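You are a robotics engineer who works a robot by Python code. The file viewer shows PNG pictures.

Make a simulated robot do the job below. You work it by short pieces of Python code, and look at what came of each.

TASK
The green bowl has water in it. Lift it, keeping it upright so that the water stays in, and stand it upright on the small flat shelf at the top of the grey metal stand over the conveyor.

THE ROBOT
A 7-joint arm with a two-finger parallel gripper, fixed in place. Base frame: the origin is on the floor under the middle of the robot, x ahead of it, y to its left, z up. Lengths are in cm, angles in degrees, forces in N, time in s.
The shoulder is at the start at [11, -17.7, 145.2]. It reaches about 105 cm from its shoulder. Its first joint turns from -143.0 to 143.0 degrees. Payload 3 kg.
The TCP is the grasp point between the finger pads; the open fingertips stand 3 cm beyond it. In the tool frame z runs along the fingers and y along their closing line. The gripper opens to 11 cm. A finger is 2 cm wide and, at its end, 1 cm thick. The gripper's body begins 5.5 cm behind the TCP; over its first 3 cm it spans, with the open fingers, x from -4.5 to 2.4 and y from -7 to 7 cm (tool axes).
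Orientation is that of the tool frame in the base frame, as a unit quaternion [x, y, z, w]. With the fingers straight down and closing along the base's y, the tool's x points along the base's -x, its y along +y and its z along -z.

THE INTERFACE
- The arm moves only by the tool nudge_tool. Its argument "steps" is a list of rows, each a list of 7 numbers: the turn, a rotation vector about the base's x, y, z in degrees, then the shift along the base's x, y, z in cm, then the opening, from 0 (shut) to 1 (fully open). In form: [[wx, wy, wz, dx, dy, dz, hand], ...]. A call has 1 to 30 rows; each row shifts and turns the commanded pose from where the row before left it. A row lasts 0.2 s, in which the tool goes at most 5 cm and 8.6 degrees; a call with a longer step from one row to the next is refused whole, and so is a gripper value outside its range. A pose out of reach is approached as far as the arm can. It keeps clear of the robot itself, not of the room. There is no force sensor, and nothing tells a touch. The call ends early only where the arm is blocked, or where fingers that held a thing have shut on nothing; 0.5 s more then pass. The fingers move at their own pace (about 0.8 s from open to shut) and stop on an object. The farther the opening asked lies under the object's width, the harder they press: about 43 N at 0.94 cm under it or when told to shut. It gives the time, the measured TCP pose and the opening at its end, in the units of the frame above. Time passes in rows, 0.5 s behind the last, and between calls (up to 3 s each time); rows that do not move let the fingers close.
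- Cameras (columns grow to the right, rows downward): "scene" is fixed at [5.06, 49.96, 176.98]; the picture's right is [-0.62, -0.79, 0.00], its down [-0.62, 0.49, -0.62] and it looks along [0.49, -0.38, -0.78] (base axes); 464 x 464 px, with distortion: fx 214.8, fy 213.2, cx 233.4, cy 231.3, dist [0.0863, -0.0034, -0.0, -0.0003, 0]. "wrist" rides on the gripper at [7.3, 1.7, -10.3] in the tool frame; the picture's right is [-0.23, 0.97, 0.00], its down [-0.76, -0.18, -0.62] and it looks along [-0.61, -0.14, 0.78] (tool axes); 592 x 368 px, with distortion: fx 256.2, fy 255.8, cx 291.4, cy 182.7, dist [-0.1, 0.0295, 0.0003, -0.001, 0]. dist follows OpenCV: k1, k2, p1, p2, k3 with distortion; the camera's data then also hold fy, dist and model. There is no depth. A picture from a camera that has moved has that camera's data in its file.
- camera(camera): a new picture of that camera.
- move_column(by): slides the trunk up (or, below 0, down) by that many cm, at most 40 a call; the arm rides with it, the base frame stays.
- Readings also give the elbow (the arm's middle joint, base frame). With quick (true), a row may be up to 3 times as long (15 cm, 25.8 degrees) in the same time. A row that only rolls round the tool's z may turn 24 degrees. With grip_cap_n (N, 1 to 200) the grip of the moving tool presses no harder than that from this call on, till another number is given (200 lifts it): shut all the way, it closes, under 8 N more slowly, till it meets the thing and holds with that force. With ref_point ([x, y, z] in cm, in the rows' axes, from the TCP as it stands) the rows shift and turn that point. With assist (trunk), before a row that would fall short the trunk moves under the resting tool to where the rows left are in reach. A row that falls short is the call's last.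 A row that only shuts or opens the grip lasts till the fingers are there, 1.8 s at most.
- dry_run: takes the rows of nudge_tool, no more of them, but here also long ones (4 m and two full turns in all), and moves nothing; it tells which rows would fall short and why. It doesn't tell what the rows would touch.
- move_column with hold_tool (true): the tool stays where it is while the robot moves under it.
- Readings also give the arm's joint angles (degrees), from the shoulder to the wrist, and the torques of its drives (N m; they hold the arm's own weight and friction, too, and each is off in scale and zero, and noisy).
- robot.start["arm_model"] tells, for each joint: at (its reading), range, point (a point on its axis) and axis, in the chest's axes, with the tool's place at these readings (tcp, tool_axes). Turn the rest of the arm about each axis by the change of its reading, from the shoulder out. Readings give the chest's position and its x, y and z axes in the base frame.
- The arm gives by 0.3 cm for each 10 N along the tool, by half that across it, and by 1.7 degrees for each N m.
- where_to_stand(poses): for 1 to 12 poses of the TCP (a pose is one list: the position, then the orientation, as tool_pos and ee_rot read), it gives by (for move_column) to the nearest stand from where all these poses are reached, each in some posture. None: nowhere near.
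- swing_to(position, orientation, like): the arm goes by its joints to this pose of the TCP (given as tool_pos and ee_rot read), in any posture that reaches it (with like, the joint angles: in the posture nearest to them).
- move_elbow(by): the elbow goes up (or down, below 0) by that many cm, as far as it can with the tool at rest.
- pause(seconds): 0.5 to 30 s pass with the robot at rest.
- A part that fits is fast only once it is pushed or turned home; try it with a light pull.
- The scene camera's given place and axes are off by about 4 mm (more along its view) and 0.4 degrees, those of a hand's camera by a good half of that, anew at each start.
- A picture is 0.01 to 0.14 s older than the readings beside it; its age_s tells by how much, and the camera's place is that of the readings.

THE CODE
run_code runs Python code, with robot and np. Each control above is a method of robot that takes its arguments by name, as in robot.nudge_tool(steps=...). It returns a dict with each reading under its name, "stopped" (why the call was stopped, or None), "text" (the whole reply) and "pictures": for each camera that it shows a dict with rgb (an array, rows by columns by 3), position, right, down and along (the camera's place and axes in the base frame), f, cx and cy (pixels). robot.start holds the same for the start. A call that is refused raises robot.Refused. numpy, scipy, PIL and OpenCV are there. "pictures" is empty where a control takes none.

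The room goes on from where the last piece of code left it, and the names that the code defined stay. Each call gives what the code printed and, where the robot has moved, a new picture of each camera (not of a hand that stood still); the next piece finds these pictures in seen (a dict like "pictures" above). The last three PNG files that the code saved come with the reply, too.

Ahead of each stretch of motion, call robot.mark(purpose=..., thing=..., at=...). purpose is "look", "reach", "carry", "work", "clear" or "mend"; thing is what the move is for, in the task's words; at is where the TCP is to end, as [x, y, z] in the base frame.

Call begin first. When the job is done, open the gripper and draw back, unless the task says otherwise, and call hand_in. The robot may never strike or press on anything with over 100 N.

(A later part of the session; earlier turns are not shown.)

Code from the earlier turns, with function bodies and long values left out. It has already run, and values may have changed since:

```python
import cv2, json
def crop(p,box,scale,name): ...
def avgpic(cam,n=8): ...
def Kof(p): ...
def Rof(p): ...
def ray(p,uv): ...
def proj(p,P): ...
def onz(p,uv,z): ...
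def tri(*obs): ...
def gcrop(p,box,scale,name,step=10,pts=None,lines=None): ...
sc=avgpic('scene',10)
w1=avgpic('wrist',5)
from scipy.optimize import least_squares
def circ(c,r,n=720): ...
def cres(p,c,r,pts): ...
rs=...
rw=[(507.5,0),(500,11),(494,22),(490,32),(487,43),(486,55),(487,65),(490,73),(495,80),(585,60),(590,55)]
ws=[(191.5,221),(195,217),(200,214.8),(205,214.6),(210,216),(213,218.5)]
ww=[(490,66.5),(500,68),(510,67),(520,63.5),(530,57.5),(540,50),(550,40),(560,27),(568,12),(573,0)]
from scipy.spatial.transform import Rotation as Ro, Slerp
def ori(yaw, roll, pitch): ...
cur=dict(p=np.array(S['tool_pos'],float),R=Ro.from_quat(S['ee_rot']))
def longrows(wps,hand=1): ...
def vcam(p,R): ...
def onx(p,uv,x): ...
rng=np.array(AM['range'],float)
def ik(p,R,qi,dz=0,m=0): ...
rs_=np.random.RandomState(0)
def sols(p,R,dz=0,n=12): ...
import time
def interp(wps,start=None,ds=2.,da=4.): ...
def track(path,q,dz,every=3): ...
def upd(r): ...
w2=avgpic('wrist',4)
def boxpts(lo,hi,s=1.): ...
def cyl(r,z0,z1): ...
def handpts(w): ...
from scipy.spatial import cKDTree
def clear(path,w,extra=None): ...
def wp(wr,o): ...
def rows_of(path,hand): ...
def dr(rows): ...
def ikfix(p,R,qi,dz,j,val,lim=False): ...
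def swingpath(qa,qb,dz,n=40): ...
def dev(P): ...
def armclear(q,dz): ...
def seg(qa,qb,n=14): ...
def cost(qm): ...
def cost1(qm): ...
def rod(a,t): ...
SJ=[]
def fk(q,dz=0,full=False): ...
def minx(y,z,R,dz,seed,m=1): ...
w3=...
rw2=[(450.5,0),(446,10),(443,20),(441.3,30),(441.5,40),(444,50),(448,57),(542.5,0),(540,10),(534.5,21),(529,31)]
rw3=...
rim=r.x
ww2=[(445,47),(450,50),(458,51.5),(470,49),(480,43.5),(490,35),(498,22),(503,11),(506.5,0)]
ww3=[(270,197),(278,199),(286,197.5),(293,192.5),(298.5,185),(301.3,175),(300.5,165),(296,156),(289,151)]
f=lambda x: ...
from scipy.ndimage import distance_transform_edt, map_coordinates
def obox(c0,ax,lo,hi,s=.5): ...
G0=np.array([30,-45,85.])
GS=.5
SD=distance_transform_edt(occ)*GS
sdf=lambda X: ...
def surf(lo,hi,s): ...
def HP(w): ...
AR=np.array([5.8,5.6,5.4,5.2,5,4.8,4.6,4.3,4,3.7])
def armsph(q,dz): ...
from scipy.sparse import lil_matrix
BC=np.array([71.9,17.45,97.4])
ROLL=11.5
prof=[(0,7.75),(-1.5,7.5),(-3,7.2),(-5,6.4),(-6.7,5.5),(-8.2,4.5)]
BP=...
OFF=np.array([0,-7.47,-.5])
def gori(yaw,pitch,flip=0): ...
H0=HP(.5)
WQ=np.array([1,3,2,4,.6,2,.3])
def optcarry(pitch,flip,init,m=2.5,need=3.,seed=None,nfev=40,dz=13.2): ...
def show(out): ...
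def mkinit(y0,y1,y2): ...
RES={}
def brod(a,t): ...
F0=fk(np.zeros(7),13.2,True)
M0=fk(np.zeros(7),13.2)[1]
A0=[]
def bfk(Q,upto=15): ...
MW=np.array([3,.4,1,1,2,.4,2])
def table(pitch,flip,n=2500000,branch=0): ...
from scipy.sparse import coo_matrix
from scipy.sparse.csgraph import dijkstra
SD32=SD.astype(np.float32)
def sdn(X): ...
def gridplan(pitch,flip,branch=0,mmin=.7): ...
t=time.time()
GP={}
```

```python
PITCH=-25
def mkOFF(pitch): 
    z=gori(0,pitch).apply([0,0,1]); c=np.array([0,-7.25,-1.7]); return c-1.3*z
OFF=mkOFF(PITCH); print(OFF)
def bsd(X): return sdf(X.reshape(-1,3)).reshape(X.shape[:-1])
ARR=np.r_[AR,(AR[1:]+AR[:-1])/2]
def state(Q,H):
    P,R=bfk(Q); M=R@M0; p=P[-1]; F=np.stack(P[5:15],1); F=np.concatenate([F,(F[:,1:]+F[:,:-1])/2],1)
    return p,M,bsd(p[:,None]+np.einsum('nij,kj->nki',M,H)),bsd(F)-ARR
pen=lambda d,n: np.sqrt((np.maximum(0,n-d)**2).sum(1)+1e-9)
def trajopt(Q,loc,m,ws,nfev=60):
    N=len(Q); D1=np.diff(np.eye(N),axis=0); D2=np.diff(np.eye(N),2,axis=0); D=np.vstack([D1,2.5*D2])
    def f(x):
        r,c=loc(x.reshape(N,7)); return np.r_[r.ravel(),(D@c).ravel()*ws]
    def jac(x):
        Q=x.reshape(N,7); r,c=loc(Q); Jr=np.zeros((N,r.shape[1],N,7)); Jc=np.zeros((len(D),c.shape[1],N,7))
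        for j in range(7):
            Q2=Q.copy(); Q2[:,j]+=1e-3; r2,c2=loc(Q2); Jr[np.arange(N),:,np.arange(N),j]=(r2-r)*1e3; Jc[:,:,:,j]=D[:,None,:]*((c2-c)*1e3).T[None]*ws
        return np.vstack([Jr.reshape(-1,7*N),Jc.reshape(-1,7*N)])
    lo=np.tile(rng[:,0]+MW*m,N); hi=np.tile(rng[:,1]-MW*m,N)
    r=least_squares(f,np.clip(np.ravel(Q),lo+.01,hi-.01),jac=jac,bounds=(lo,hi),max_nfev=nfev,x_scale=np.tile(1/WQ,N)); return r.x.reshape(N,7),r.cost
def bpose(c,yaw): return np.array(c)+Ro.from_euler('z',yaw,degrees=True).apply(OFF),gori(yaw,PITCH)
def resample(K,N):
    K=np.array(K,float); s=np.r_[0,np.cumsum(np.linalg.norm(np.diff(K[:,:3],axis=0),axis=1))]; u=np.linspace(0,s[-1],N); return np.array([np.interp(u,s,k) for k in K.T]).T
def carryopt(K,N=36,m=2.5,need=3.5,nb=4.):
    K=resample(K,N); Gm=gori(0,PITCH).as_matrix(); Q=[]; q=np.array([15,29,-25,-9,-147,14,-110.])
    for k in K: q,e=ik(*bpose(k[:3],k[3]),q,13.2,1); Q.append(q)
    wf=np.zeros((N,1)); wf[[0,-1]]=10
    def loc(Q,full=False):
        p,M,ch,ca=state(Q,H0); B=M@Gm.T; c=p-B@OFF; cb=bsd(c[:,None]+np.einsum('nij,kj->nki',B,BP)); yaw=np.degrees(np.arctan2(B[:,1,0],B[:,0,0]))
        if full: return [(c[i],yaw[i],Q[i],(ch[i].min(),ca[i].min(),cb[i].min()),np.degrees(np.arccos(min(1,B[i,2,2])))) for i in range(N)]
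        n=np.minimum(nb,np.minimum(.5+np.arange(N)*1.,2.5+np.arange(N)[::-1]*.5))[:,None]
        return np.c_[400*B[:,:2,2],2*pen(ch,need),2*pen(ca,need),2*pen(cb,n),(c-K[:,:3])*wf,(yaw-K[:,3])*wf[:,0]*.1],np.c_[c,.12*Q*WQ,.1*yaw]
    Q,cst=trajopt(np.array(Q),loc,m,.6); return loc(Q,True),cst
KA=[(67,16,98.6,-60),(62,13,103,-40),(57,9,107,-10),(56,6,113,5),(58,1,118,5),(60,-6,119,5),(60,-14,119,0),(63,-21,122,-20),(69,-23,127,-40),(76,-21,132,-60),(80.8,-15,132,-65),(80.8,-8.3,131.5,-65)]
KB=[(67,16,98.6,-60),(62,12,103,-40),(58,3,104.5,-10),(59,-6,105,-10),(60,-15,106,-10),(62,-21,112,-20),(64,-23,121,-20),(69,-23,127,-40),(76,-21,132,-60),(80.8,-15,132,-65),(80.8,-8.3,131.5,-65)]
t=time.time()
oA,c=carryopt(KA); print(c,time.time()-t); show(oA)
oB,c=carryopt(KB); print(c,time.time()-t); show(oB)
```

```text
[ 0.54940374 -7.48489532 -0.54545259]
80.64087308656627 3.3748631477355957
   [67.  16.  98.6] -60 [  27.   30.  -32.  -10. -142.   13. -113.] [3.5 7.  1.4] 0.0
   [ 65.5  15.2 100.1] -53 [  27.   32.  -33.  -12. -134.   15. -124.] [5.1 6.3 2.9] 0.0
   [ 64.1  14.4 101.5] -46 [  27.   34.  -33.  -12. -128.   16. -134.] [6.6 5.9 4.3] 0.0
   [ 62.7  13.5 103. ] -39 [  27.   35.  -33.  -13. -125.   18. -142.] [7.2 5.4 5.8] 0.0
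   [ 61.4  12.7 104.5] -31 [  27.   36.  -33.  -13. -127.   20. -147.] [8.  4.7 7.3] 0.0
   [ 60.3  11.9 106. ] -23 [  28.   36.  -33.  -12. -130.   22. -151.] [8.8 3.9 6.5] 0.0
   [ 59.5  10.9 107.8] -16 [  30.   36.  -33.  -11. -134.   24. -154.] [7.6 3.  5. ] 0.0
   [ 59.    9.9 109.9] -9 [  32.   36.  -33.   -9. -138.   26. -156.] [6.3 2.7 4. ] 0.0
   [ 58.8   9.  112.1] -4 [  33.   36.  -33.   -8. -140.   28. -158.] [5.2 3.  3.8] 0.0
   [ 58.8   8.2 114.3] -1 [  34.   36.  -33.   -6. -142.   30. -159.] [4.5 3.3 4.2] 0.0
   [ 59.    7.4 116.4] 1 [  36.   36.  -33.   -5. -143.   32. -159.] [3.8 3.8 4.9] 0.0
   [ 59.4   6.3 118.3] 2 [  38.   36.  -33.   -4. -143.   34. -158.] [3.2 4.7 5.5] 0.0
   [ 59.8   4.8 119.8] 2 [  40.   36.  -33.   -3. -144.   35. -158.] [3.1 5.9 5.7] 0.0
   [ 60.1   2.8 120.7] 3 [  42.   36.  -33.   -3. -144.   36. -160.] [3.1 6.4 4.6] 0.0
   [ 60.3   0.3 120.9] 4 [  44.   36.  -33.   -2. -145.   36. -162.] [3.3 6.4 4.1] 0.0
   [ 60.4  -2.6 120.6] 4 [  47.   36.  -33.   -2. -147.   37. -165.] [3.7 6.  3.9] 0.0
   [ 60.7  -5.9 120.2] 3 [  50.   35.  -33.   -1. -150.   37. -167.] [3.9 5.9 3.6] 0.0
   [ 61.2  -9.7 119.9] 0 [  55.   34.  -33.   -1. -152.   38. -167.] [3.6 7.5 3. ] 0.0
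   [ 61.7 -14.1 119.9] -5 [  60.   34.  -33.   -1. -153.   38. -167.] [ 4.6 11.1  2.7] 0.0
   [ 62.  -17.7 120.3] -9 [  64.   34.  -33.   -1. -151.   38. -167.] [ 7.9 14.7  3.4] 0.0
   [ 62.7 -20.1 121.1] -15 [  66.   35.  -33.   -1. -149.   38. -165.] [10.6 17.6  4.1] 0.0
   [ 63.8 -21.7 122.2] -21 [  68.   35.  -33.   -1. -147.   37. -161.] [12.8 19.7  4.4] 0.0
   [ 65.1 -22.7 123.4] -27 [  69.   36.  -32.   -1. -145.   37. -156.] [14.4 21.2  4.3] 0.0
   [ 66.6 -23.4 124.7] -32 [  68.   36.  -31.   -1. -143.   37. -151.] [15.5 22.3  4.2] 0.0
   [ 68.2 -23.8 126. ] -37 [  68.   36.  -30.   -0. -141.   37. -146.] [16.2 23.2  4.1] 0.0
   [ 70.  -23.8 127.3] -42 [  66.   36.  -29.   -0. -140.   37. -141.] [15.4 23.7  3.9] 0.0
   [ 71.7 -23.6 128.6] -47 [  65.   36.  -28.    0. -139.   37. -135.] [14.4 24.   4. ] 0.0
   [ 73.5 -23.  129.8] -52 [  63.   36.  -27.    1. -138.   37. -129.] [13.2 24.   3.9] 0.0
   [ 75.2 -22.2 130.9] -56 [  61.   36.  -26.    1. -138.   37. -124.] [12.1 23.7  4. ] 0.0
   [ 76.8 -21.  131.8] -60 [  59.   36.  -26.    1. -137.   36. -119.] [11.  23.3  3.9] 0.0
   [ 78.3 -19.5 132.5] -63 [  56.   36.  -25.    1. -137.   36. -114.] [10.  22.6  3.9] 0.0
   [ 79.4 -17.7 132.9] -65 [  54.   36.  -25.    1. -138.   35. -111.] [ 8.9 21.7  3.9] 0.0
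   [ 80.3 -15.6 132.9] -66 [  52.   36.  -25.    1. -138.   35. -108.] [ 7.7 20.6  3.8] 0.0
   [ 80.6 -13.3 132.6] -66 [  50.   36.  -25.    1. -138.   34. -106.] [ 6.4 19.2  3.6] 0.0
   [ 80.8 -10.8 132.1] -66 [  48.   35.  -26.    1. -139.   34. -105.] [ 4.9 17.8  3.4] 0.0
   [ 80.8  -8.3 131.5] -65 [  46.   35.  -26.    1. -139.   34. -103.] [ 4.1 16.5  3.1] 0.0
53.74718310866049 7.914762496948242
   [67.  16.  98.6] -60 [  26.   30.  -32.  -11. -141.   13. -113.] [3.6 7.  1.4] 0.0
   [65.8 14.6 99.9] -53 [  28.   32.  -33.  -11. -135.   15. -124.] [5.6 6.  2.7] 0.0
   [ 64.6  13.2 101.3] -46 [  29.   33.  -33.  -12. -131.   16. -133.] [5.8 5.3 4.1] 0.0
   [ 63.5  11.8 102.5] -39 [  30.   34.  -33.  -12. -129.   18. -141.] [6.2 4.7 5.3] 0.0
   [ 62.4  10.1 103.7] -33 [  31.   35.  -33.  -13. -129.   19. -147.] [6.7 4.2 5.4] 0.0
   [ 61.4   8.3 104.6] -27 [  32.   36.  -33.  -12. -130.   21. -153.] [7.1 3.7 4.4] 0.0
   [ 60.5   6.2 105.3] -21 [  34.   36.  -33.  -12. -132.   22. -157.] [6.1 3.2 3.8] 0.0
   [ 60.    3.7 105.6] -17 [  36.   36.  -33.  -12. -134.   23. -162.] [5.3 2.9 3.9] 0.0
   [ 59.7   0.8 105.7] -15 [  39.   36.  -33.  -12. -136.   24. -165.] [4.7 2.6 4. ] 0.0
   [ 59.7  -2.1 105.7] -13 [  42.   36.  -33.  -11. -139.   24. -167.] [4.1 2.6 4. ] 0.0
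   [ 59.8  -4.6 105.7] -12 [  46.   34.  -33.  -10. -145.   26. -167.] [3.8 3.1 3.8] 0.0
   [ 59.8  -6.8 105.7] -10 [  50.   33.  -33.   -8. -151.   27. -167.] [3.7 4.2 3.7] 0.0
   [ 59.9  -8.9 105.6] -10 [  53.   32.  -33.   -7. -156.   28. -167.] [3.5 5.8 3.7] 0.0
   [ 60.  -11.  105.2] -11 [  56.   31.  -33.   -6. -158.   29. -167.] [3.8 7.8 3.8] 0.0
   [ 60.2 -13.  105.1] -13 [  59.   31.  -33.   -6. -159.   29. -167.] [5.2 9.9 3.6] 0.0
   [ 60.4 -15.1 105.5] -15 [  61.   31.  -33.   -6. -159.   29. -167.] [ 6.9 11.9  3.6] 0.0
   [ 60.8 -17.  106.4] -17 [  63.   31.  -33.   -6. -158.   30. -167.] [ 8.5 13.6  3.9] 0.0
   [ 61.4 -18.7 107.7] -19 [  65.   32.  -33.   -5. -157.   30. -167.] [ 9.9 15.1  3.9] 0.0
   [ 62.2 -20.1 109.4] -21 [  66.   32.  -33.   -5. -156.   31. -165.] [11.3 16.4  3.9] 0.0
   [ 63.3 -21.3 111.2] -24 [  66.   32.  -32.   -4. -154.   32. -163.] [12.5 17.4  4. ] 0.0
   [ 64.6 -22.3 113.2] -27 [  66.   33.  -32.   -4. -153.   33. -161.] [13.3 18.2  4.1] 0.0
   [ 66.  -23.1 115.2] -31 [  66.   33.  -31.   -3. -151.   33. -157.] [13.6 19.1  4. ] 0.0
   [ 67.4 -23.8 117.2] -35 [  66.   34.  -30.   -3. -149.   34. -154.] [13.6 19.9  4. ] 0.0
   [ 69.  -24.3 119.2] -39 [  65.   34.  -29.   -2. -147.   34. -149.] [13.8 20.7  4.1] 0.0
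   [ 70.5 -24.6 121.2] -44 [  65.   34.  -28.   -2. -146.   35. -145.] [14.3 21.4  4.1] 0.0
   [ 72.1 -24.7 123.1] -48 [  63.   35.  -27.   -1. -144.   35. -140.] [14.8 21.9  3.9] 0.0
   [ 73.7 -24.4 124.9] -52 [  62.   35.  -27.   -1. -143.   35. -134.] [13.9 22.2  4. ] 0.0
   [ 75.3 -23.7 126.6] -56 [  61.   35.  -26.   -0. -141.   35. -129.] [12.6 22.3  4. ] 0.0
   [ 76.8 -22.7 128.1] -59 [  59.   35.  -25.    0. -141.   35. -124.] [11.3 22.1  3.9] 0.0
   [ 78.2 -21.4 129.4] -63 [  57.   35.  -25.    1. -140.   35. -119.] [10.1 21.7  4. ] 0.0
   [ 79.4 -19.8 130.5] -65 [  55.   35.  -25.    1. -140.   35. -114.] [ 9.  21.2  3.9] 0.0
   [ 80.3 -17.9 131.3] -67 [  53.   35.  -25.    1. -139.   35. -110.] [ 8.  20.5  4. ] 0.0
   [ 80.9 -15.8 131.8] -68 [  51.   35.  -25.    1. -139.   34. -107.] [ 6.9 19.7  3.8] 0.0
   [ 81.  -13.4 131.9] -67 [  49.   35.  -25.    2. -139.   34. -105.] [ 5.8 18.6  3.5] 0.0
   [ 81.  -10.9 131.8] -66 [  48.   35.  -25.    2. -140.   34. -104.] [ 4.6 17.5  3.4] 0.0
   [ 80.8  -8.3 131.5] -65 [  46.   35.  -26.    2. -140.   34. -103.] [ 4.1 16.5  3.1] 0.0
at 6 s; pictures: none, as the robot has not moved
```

```python
GY=-67
pG,RG=bpose(BC,GY); pPre=pG-6.5*RG.apply([0,0,1]); print(pG,pPre)
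H5=HP(4.5)
qPre,e=ik(pPre,RG,np.array([25,33,-30,-10,-135,18,-115.]),13.2,2); print(qPre.round(),e)
def freeopt(qa,qb,pb,Rb,N=16,m=2.,need=4.):
    Q=np.linspace(qa,qb,N); wf=np.zeros((N,1)); wf[[0,-1]]=10; Tp=np.linspace(cur['p'],pb,N); TM=np.array([cur['R'].as_matrix()]*(N-1)+[Rb.as_matrix()])
    def loc(Q):
        p,M,ch,ca=state(Q,H5)
        return np.c_[2*pen(ch,need),2*pen(ca,need),(p-Tp)*wf,20*wf*Ro.from_matrix(M@TM.transpose(0,2,1)).as_rotvec()],np.c_[p,.12*Q*WQ,10*M.reshape(N,9)]
    Q,c=trajopt(Q,loc,m,.6); p,M,ch,ca=state(Q,H5)
    for i in range(N): print('  ',p[i].round(1),M[i][:,2].round(2),Q[i].round(),ch[i].min().round(1),ca[i].min().round(1))
    return [(p[i],Ro.from_matrix(M[i])) for i in range(1,N-1)]+[(pb,Rb)]
DOWN=freeopt(cur['q'],qPre,pPre,RG)
print(dr(rows_of(DOWN,.4)))
for o in (oA,oB):
    W=DOWN[::2]+[(pG,RG)]+[bpose(c,y) for c,y,*_ in o[::2]+o[-1:]]+[bpose((80.8,-8.3,129),-65)]
    print(len(DOWN[::2]),len(W),dr(longrows(W,.4)))
```

```text
[65.22478667 14.01968959 96.85454741] [ 65.21702095  11.03214097 102.62728445]
[  24.   33.  -31.  -11. -135.   14. -110.] 2.249197896898204e-06
   [ 61.8  -4.2 132.9] [-0.4   0.55 -0.74] [  53.   35.  -32.    2. -121.   38. -163.] 8.6 16.3
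   [ 62.8  -1.7 132.6] [-0.38  0.62 -0.68] [  51.   34.  -32.    2. -121.   37. -156.] 7.7 15.1
   [ 63.5   0.6 132.3] [-0.36  0.68 -0.64] [  49.   33.  -31.    2. -119.   36. -152.] 6.8 14.1
   [ 63.9   2.7 131.9] [-0.35  0.72 -0.6 ] [  48.   33.  -31.    1. -117.   34. -148.] 5.8 12.8
   [ 63.7   4.5 131.2] [-0.36  0.74 -0.57] [  47.   33.  -32.   -0. -115.   33. -146.] 4.6 11.1
   [ 62.8   5.9 130. ] [-0.39  0.73 -0.56] [  45.   34.  -32.   -1. -114.   33. -143.] 4.0 9.4
   [ 61.5   7.  128.2] [-0.43  0.71 -0.56] [  44.   34.  -32.   -2. -115.   33. -141.] 4.0 7.5
   [ 59.7   8.1 125.3] [-0.48  0.68 -0.56] [  42.   34.  -33.   -3. -116.   32. -139.] 2.9 5.5
   [ 58.   10.  120.7] [-0.5   0.67 -0.55] [  39.   33.  -32.   -5. -118.   31. -136.] 3.9 3.6
   [ 56.6  11.9 115.4] [-0.49  0.67 -0.56] [  37.   32.  -32.   -6. -120.   28. -133.] 3.9 2.2
   [ 56.2  13.2 110.6] [-0.43  0.67 -0.6 ] [  34.   30.  -32.   -7. -123.   25. -129.] 3.8 3.2
   [ 57.1  13.8 107. ] [-0.36  0.66 -0.66] [  32.   30.  -31.   -8. -127.   23. -125.] 4.3 3.8
   [ 58.7  13.5 104.7] [-0.28  0.63 -0.72] [  30.   30.  -31.   -8. -129.   20. -121.] 3.9 4.0
   [ 60.6  12.9 103.4] [-0.19  0.59 -0.78] [  29.   31.  -31.   -9. -130.   18. -118.] 3.8 4.0
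   [ 62.7  12.  102.8] [-0.1   0.53 -0.84] [  27.   32.  -31.  -10. -131.   16. -115.] 3.7 3.8
   [ 65.1  11.1 102.7] [ 0.    0.46 -0.89] [  24.   33.  -31.  -11. -134.   14. -110.] 2.6 3.5
every row is in reach
8 29 every row is in reach
8 29 every row is in reach
at 6 s; pictures: scene, wrist
```

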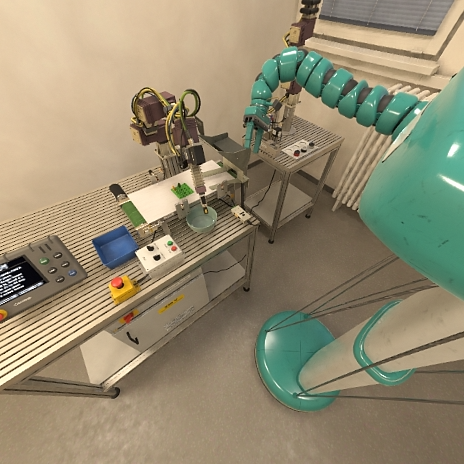

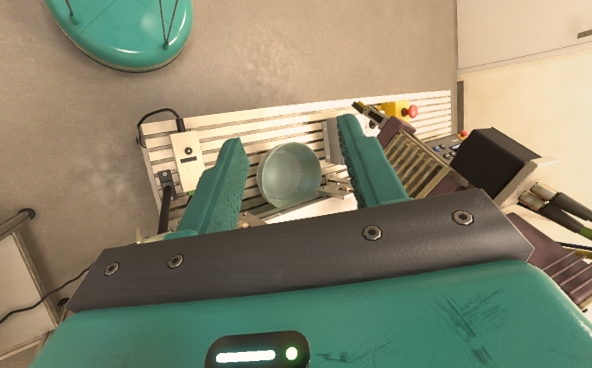

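```python
DOWN=freeopt(cur['q'],qPre,pPre,RG,N=24,m=2.,need=3.6)
def worst(path,q,H):
    out=[]
    for p,R in path:
        q,e=ik(p,R,q,13.2,1); Qs=[q]
        for sg in (-1,1):
            q2=q
            for k in range(1,8):
                q2,e2=ikfix(p,R,q2,13.2,3,q[3]+sg*k*1.)
                if e2>.05 or (q2<rng[:,0]-.5).any() or (q2>rng[:,1]+.5).any(): break
                Qs.append(q2)
        _,_,ch,ca=state(np.array(Qs),H); out.append((round(float(ch.min()),1),round(float(ca.min()),1),len(Qs)))
    return out
print(worst(DOWN,cur['q'],H5))
tb=cKDTree(BC+BP); print([round(tb.query(p+R.apply(H5))[0].min(),1) for p,R in DOWN[-6:]])
rows=rows_of(DOWN,np.linspace(.5,.4,len(DOWN))); print(np.linalg.norm(np.array(rows)[:,:3],axis=1).round(1),np.linalg.norm(np.array(rows)[:,3:6],axis=1).round(1)); print(dr(rows))
```

```text
[ 61.8  -4.2 132.9] [-0.4   0.54 -0.74] [  53.   35.  -32.    2. -121.   38. -163.] 8.6 16.3
   [ 62.4  -2.4 132.4] [-0.39  0.59 -0.71] [  51.   34.  -32.    2. -123.   38. -158.] 7.8 15.4
   [ 63.   -0.6 132. ] [-0.37  0.62 -0.69] [  50.   33.  -32.    2. -123.   37. -154.] 7.1 14.5
   [ 63.5   1.1 131.5] [-0.36  0.65 -0.67] [  48.   33.  -32.    2. -122.   36. -152.] 6.4 13.6
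   [ 63.8   2.7 130.9] [-0.35  0.67 -0.65] [  47.   33.  -32.    1. -121.   35. -149.] 5.6 12.3
   [ 63.8   4.2 130.2] [-0.35  0.69 -0.63] [  46.   33.  -32.    0. -120.   34. -147.] 4.6 10.8
   [ 63.5   5.4 129.4] [-0.36  0.7  -0.61] [  45.   33.  -32.   -0. -119.   33. -145.] 3.9 9.4
   [ 62.6   6.5 128.4] [-0.39  0.7  -0.6 ] [  44.   33.  -32.   -1. -118.   33. -144.] 3.7 8.0
   [ 61.3   7.4 127. ] [-0.43  0.69 -0.58] [  43.   33.  -32.   -2. -117.   33. -142.] 3.9 6.6
   [ 59.6   8.2 125.2] [-0.49  0.66 -0.57] [  41.   33.  -32.   -3. -118.   33. -141.] 3.1 5.3
   [ 58.    9.2 122.5] [-0.52  0.64 -0.57] [  40.   33.  -32.   -4. -119.   32. -139.] 3.1 4.4
   [ 56.7  10.4 119.6] [-0.54  0.61 -0.58] [  37.   33.  -32.   -5. -121.   31. -136.] 3.8 3.5
   [ 55.7  11.6 116.6] [-0.53  0.59 -0.6 ] [  35.   32.  -33.   -5. -123.   30. -133.] 4.2 2.6
   [ 55.1  12.7 113.6] [-0.51  0.59 -0.63] [  34.   31.  -33.   -6. -126.   28. -130.] 3.5 2.9
   [ 55.3  13.5 111. ] [-0.48  0.58 -0.66] [  32.   31.  -32.   -7. -128.   27. -127.] 3.7 3.2
   [ 55.9  13.9 108.8] [-0.43  0.59 -0.69] [  31.   30.  -32.   -7. -130.   25. -125.] 3.5 3.5
   [ 56.9  13.9 107.1] [-0.38  0.59 -0.72] [  30.   30.  -31.   -7. -131.   23. -123.] 4.1 3.7
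   [ 57.9  13.7 105.8] [-0.32  0.58 -0.74] [  30.   30.  -31.   -8. -132.   22. -122.] 3.6 3.8
   [ 59.1  13.3 104.8] [-0.27  0.58 -0.77] [  29.   30.  -31.   -8. -133.   20. -121.] 3.6 3.8
   [ 60.3  12.9 104.1] [-0.22  0.56 -0.8 ] [  28.   31.  -31.   -9. -133.   19. -119.] 3.6 3.7
   [ 61.4  12.5 103.5] [-0.17  0.55 -0.82] [  28.   31.  -31.   -9. -133.   18. -118.] 3.6 3.6
   [ 62.6  12.  103.1] [-0.11  0.52 -0.85] [  26.   32.  -31.  -10. -133.   17. -116.] 3.5 3.6
   [ 63.9  11.6 102.8] [-0.06  0.49 -0.87] [  25.   32.  -31.  -10. -134.   15. -113.] 3.4 3.5
   [ 65.1  11.1 102.7] [ 0.    0.46 -0.89] [  24.   33.  -31.  -11. -134.   14. -110.] 2.6 3.4
[(7.8, 15.4, 6), (7.1, 14.5, 8), (6.4, 13.6, 9), (5.6, 12.3, 10), (4.6, 10.8, 12), (3.9, 9.4, 13), (3.7, 8.0, 14), (3.9, 6.6, 14), (3.1, 5.3, 14), (3.1, 4.4, 14), (3.8, 3.5, 15), (4.2, 2.6, 15), (3.5, 2.9, 15), (3.7, 3.2, 15), (3.5, 3.4, 15), (4.1, 3.6, 14), (3.6, 3.7, 13), (3.6, 3.7, 13), (3.6, 3.6, 12), (3.6, 3.5, 12), (3.5, 3.5, 11), (3.4, 3.5, 11), (2.4, 3.3, 10)]
[np.float64(5.6), np.float64(4.5), np.float64(3.7), np.float64(3.1), np.float64(3.0), np.float64(2.9)]
[4.4 4.  3.8 3.7 3.6 3.6 3.8 4.3 5.2 5.4 5.3 5.1 4.8 4.5 4.5 4.3 4.1 3.9
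 3.8 3.9 4.1 4.4 4.5] [2.  1.9 1.8 1.7 1.6 1.6 1.7 2.1 2.6 3.3 3.4 3.4 3.3 2.8 2.3 1.9 1.7 1.6
 1.5 1.4 1.3 1.3 1.5]
every row is in reach
at 6 s; pictures: scene, wrist
```

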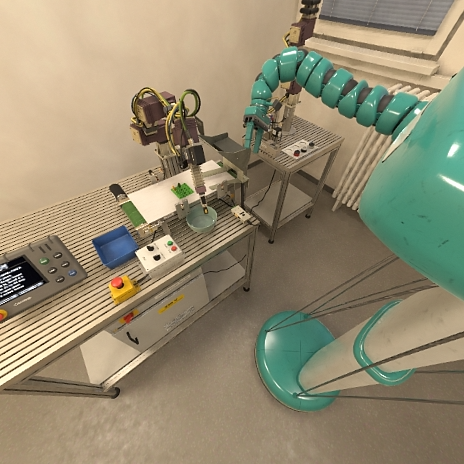

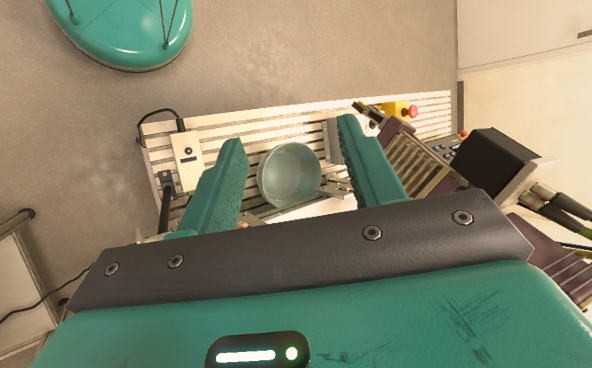

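```python
robot.mark(purpose='reach',thing='green bowl',at=pG.round(1).tolist())
r=upd(robot.nudge_tool(steps=rows))
print(pPre,np.degrees((cur['R']*RG.inv()).as_rotvec()))
w4=avgpic('wrist',4); sc4=avgpic('scene',6)
gcrop(w4,(0,0,592,368),2,'a.png',40,lines=[circ(rim[:3],rim[3])],pts=[pG]); gcrop(sc4,(170,120,300,250),8,'b.png',10)
```

```text
t: 11.1
tool_pos: [65.3, 11.1, 102.56]
ee_rot: [0.516, 0.823, 0.201, -0.129]
grip_width: 4.31
joint angles: [20.3, 33.9, -29.2, -12.3, -128.0, 13.7, -115.3]
joint torques: [0.66, 13.28, 2.14, 3.94, 0.84, -0.01, -0.09]
elbow: [52.53, -7.94, 139.17]
joints allow a turn about the tool's z of: [300.0, -80.0]
trunk travel left (down, up): [-88.9, 0.1]
chest position: [0.31, -0.06, 149.62]
chest axes: [[1.0, -0.0001, -0.0022], [0.0001, 1.0, 0.001], [0.0022, -0.001, 1.0]]
[ 65.21702095  11.03214097 102.62728445] [0.26294166 0.22506705 0.32382072]
at 11 s; pictures: scene, wrist, a.png, b.png
```

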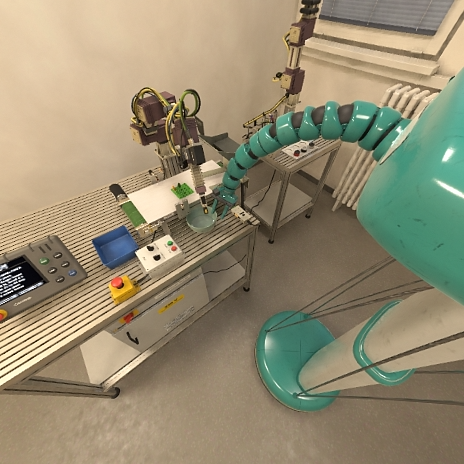

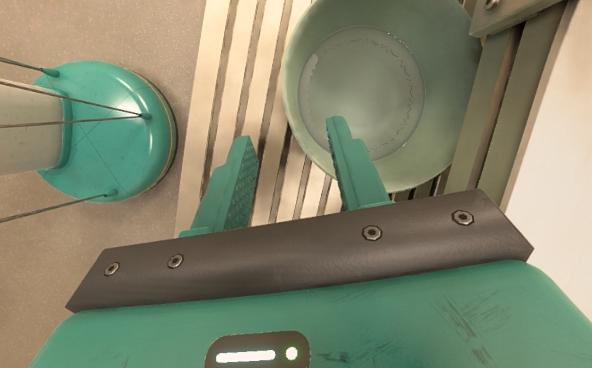

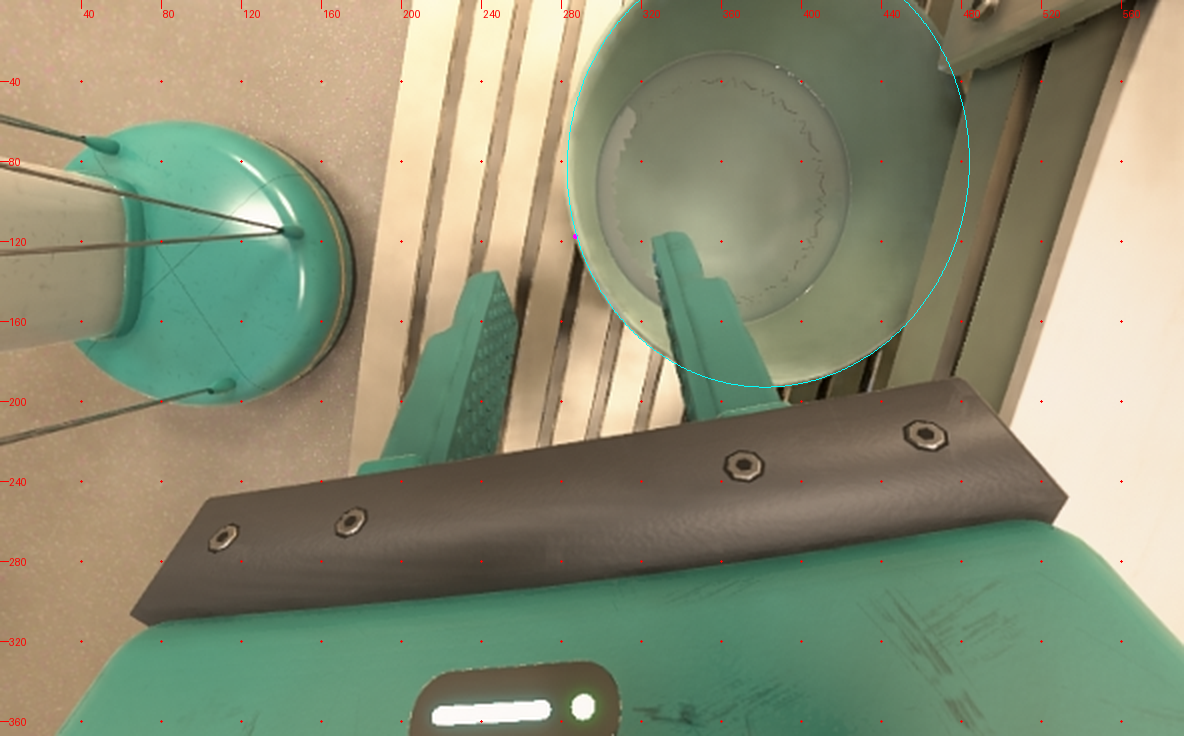

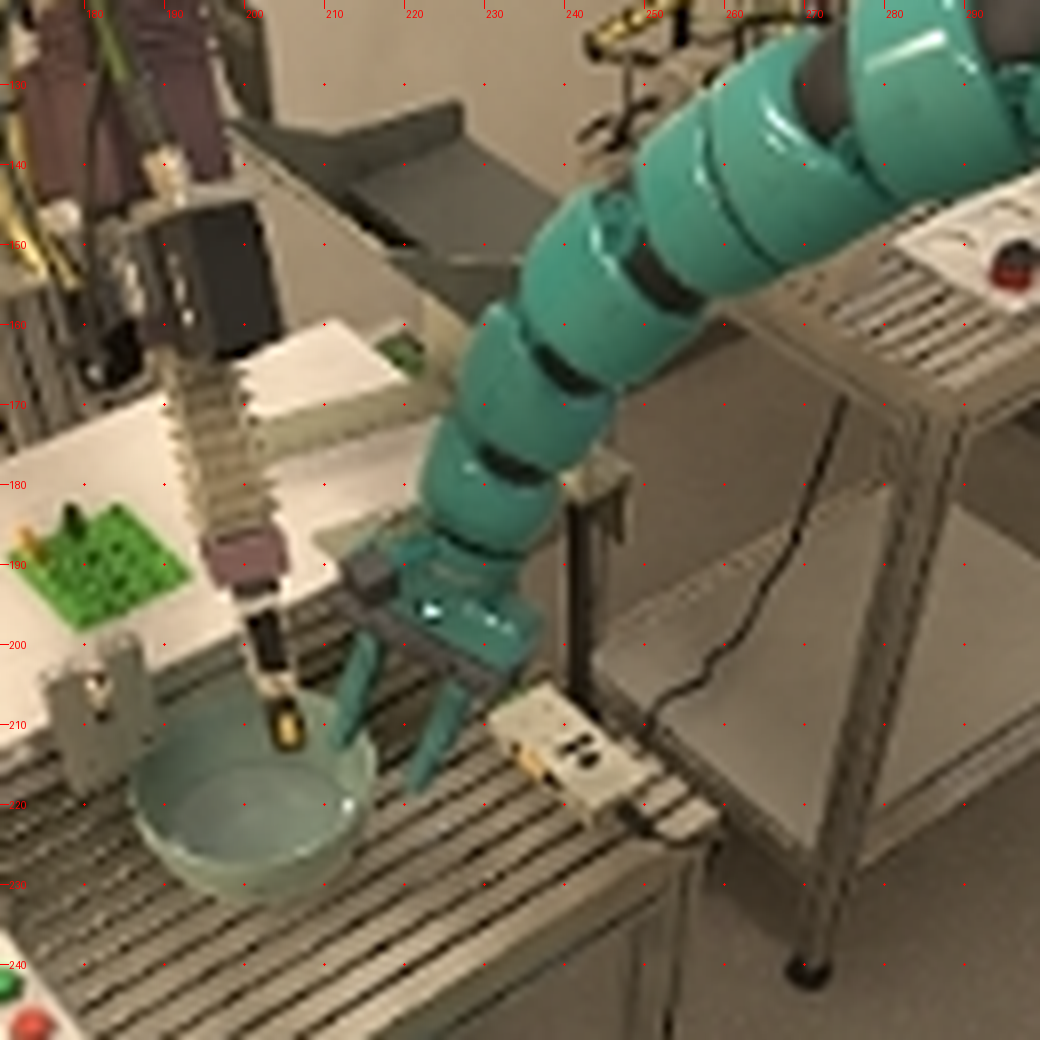

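```python
gcrop(w4,(270,0,560,205),4.4,'a.png',10)
print('bracket low corner',tri((w4,(468.5,34)),(w3,(315,189.5)),(w2,(517.5,38.5))))
for z in (97.5,98.5,99.5,100.5):
    print(z,[onz(w4,uv,z)[:2].round(1).tolist() for uv in [(482,52),(444,192)]],[onz(w2,uv,z)[:2].round(1).tolist() for uv in [(451,60),(515,47)]])
for z in (88.5,89,89.5,90):
    print('table edge',z,[onz(w4,uv,z)[:2].round(1).tolist() for uv in [(205,2),(174.5,228)]],[onz(w3,uv,z)[:2].round(1).tolist() for uv in [(142,123.3),(214,113.5)]],[onz(sc4,uv,z)[:2].round(1).tolist() for uv in [(258.5,222),(215.5,248.5)]])
```

```text
bracket low corner (array([75.51, 21.6 , 99.22]), [array([-0.5,  1. ]), array([ 0.1, -0.7]), array([-0.2,  1.1])])
97.5 [[78.2, 21.8], [78.3, 11.0]] [[77.2, 12.1], [77.2, 22.9]]
98.5 [[77.4, 21.2], [77.5, 11.2]] [[76.9, 11.5], [76.9, 22.1]]
99.5 [[76.6, 20.7], [76.7, 11.3]] [[76.5, 11.0], [76.5, 21.3]]
100.5 [[75.8, 20.2], [75.9, 11.4]] [[76.2, 10.5], [76.2, 20.6]]
table edge 88.5 [[56.0, 23.7], [56.1, 0.9]] [[56.2, -8.3], [56.2, 5.7]] [[56.6, -8.0], [56.8, 20.3]]
table edge 89 [[56.2, 23.5], [56.2, 1.1]] [[56.3, -8.3], [56.3, 5.6]] [[56.3, -7.7], [56.5, 20.5]]
table edge 89.5 [[56.3, 23.3], [56.4, 1.3]] [[56.3, -8.3], [56.3, 5.4]] [[56.0, -7.4], [56.2, 20.7]]
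table edge 90 [[56.5, 23.1], [56.5, 1.5]] [[56.3, -8.3], [56.3, 5.3]] [[55.7, -7.1], [56.0, 20.8]]
at 11 s; pictures: a.png
```

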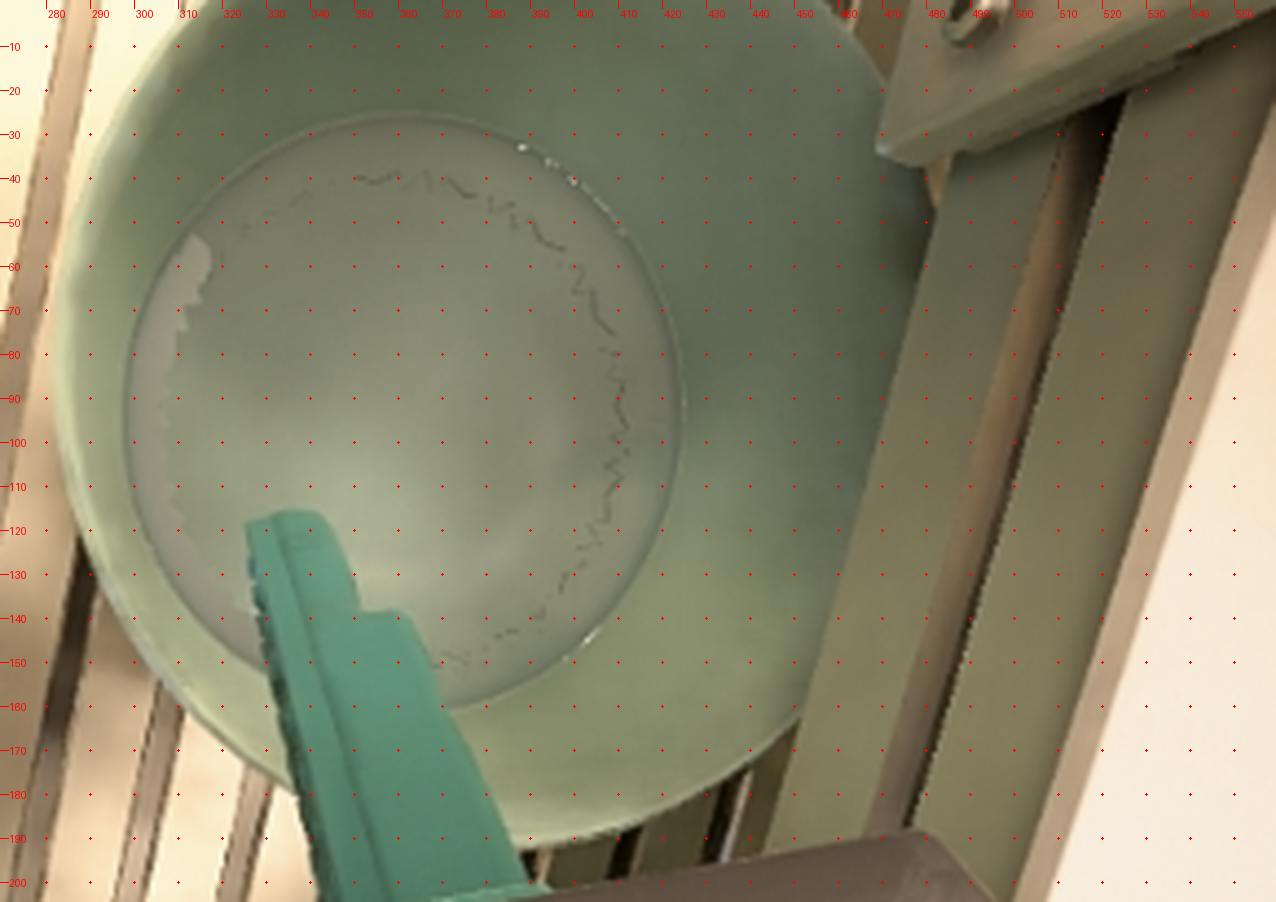

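```python
rw4=[(316,0),(300,20),(289,40),(283,60),(281.5,80),(283,100),(287.5,121),(297,141),(310,160),(326,174),(400,191.3),(420,185),(440,174),(450,163),(455,1),(468,17),(480,42)]
ww4=[(298,95),(303,63),(320,42),(340,29.5),(362,25.5),(388,32.5),(411,52),(422,75),(425,92),(420,118),(404,145),(388,156),(373,160.5),(328,150),(312,135),(301,113)]
f=lambda x: [.5*e for e in cres(sc,x[:3],x[3],rs)]+[.3*e for e in cres(w1,x[:3],x[3],rw)]+[.4*e for e in cres(w2,x[:3],x[3],rw2)]+[.5*e for e in cres(w3,x[:3],x[3],rw3)]+[.6*e for e in cres(w4,x[:3]-[0,0,.1],x[3]+.15,rw4)]
r=least_squares(f,rim); print(r.x,np.round(r.fun[-17:],1)); rim=r.x
f=lambda x: [.5*e for e in cres(sc,x[:3],x[3],ws)]+[.3*e for e in cres(w1,x[:3],x[3],ww)]+[.4*e for e in cres(w2,x[:3],x[3],ww2)]+[.5*e for e in cres(w3,x[:3],x[3],ww3)]+[.6*e for e in cres(w4,x[:3],x[3],ww4)]
r=least_squares(f,[72,17.5,92,6]); print('water',r.x,np.round(r.fun[-16:],1)); wat=r.x
BC=rim[:3].copy(); pG,RG=bpose(BC,GY); print(pG)
P=interp([(pG,RG)],ds=1.5); print(worst(P,cur['q'],H5)); print(dr(rows_of(P,.4)))
```

```text
[71.98767737 17.64822357 97.31334043  7.59785855] [-0.3 -0.3  0.3  0.5  0.1 -0.1  0.1 -0.2  0.  -0.3 -0.   0.   0.5 -0.6
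 -0.2  0.2  0.5]
water [72.0014381  17.72246807 91.91014263  6.02741798] [-0.1  1.1  0.3  0.4  0.4 -0.1 -0.   0.1  0.5  0.2  0.9  0.7  0.2 -0.9
 -0.6 -0.4]
[65.31246404 14.21791316 96.76788784]
[(2.4, 3.2, 13), (2.7, 3.5, 12), (3.0, 3.6, 12), (2.9, 3.9, 11), (2.9, 4.3, 10)]
every row is in reach
at 11 s; pictures: scene, wrist
```

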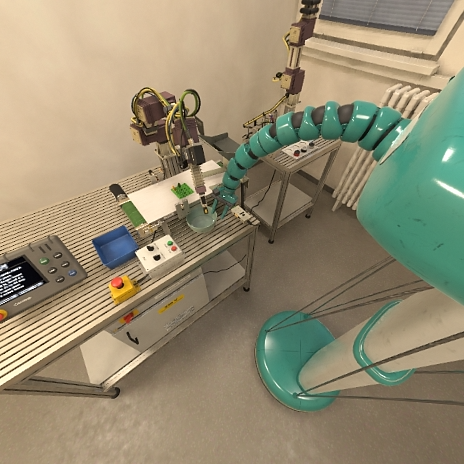

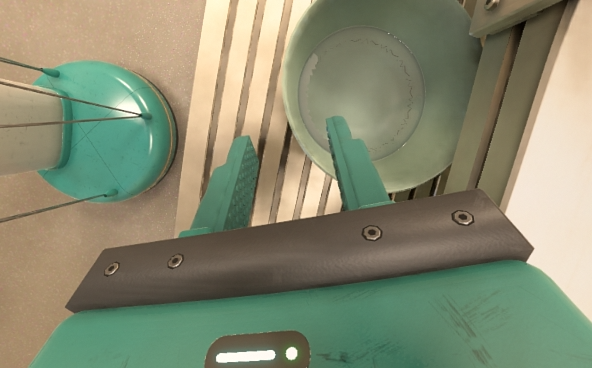

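```python
rows=rows_of(P,[.4,.4,.36,.31,.26])+[[0,0,0,0,0,0,.2],[0,0,0,0,0,0,.12],[0,0,0,0,0,0,0]]
robot.mark(purpose='reach',thing='green bowl',at=pG.round(1).tolist())
r=upd(robot.nudge_tool(steps=rows)); print(pG,np.degrees((cur['R']*RG.inv()).as_rotvec()))
w5=avgpic('wrist',3); sc5=avgpic('scene',4); g5=dict(cur)
gcrop(w5,(200,0,592,260),3,'a.png',20,lines=[circ(rim[:3]-[0,0,.1],rim[3]+.15),circ(wat[:3],wat[3])]); gcrop(sc5,(170,170,250,250),12,'b.png',10,lines=[circ(rim[:3],rim[3])])
```

```text
t: 14.3
tool_pos: [65.24, 14.09, 96.84]
ee_rot: [0.522, 0.821, 0.196, -0.125]
grip_width: 0.45
joint angles: [6.4, 30.3, -19.5, -11.3, -139.8, 12.4, -113.3]
joint torques: [0.37, 19.27, -0.43, 6.96, 0.86, -0.84, -0.15]
elbow: [53.33, -5.04, 133.99]
joints allow a turn about the tool's z of: [300.0, -70.0]
trunk travel left (down, up): [-88.9, 0.1]
chest position: [0.34, -0.01, 149.61]
chest axes: [[1.0, 0.0, -0.0024], [0.0, 1.0, 0.0007], [0.0024, -0.0007, 1.0]]
[65.31246404 14.21791316 96.76788784] [-0.48568607  0.31168941 -0.37977372]
at 14 s; pictures: scene, wrist, a.png, b.png
```

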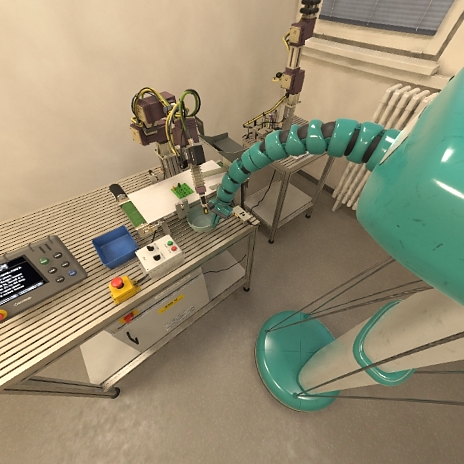

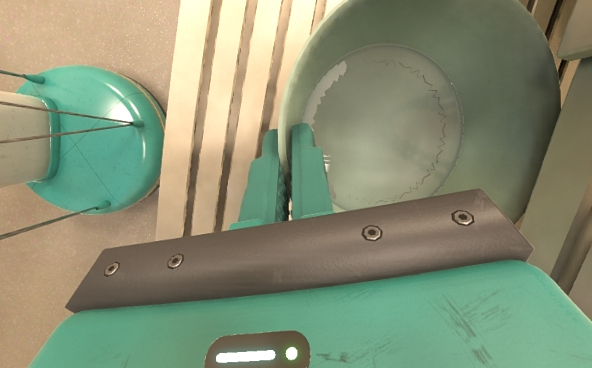

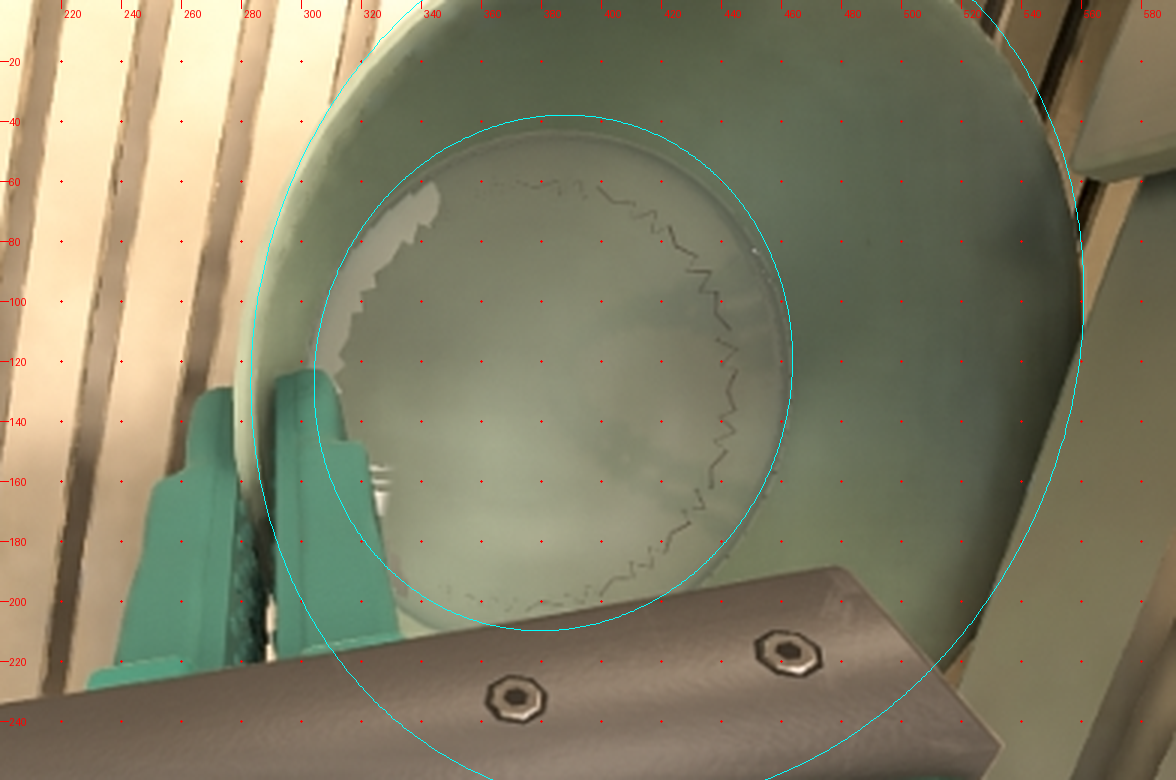

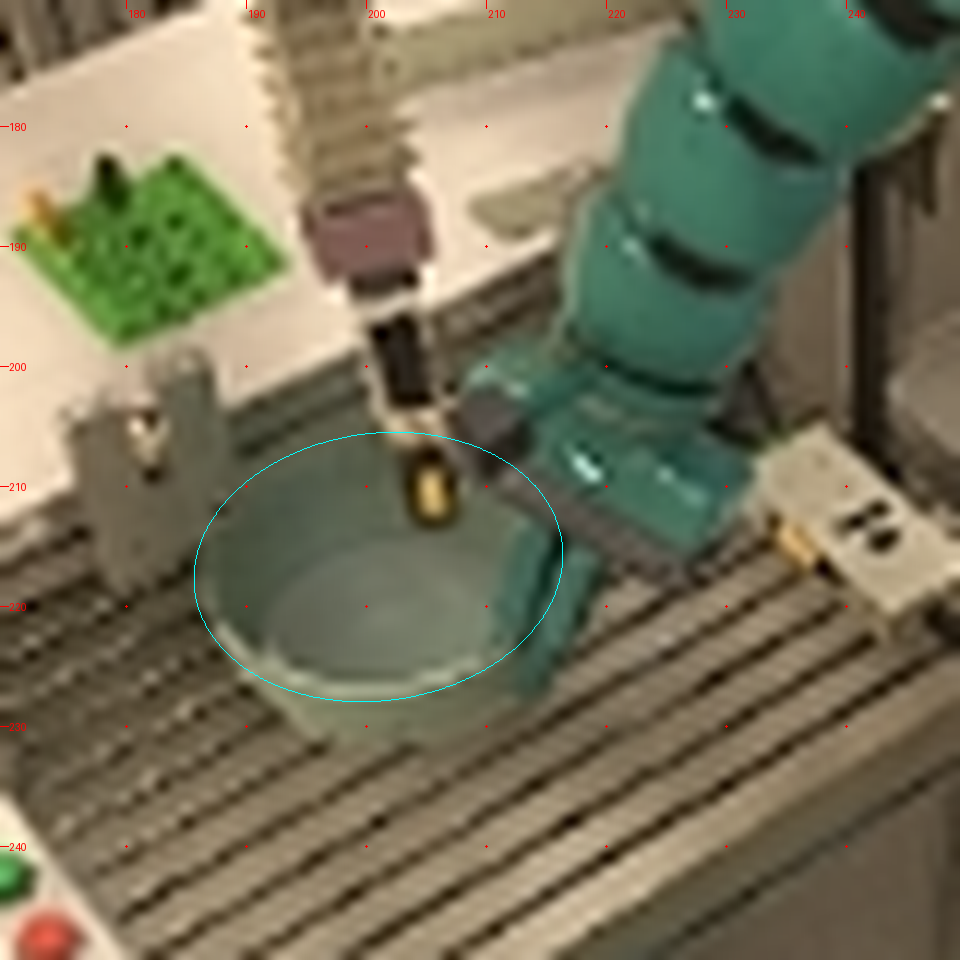

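```python
def tcirc(x,r,dzz=0,n=900):
    Rb=Ro.from_rotvec([x[3],x[4],0],degrees=True); return x[:3]+Rb.apply(circ([0,0,dzz],r,n))
def tres(p,X,pts):
    X=X[((X-p['position'])@p['along'])>1]; q=proj(p,X); out=[]
    for uv in pts:
        d=np.linalg.norm(q-uv,axis=1); i=min(max(d.argmin(),1),len(q)-2); t=q[i+1]-q[i-1]; t/=np.linalg.norm(t); e=np.array(uv)-q[i]; out.append(t[0]*e[1]-t[1]*e[0])
    return np.array(out)
def snap(p,pts,c,w=4):
    g=cv2.GaussianBlur(p['rgb'].astype(np.float32),(0,0),.8); g=(g[...,1]-g[...,0])/(g.sum(2)+30); out=[]
    for uv in pts:
        n=np.array(uv,float)-c; n/=np.linalg.norm(n); s=np.arange(-w,w+.01,.25); X=np.array(uv)+s[:,None]*n
        v=map_coordinates(g,X[:,::-1].T,order=1,mode='nearest'); out.append(X[np.gradient(v).argmin()])
    return np.array(out)
RO=rim[3]+.15
p5=snap(w5,[(341,3),(323,20),(307,40),(295,60),(286,80),(280,100),(277.5,120),(518,3),(532,20),(545,40),(556,70),(560,95),(522,210)],np.array([420,125]))
print(p5.round(1).tolist())
s5=[(187.5,221.5),(191.5,224.7),(197,226.8),(202,226.6),(208,224.7)]
r=least_squares(lambda x:np.r_[tres(w5,tcirc(x,RO,-.1),p5),tres(sc5,tcirc(x,rim[3]),s5)],[*BC,0,0]); print(r.x.round(2),r.fun.round(1)); b5=r.x
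r=least_squares(lambda x:np.r_[tres(w5,tcirc(x,RO,-.1),p5)],[*BC,0,0]); print(r.x.round(2),r.fun.round(1))
p4=snap(w4,rw4,np.array([382,85]))
r=least_squares(lambda x:np.r_[tres(w4,tcirc(x,RO,-.1),p4[1:])],[*BC,0,0],loss='soft_l1'); print('check w4',r.x.round(2),r.fun.round(1))
gcrop(w5,(200,0,592,260),3,'a.png',20,lines=[tcirc(b5,RO,-.1)]); gcrop(sc5,(175,190,230,240),16,'b.png',5,pts=tcirc(b5,rim[3],0,30))
```

```text
[[342.2, 4.9], [321.8, 18.7], [306.8, 39.8], [294.8, 59.9], [286.2, 80.1], [281.2, 100.2], [278.2, 120.0], [519.4, 1.2], [534.2, 17.9], [546.7, 38.9], [558.3, 69.1], [558.3, 95.4], [522.8, 210.6]]
[71.77 17.04 97.52  2.04  0.21] [-2.2  1.7  0.3  0.6  0.5 -0.3 -0.7 -0.1 -0.1  0.   1.6 -1.5  0.1  0.7
  0.2  0.1 -0.5 -1.3]
[71.78 17.1  97.41  2.08 -0.62] [-2.2  1.7  0.2  0.5  0.5 -0.3 -0.6  0.2  0.  -0.   1.4 -1.8  0.4]
check w4 [71.93 17.69 97.57  0.34  1.46] [-2.3  3.2 -0.2 -0.  -0.1  0.5  0.   0.2 -1.3  0.1  0.   0.8 -0.4  0.3
  0.4 -1.2]
at 14 s; pictures: a.png, b.png
```

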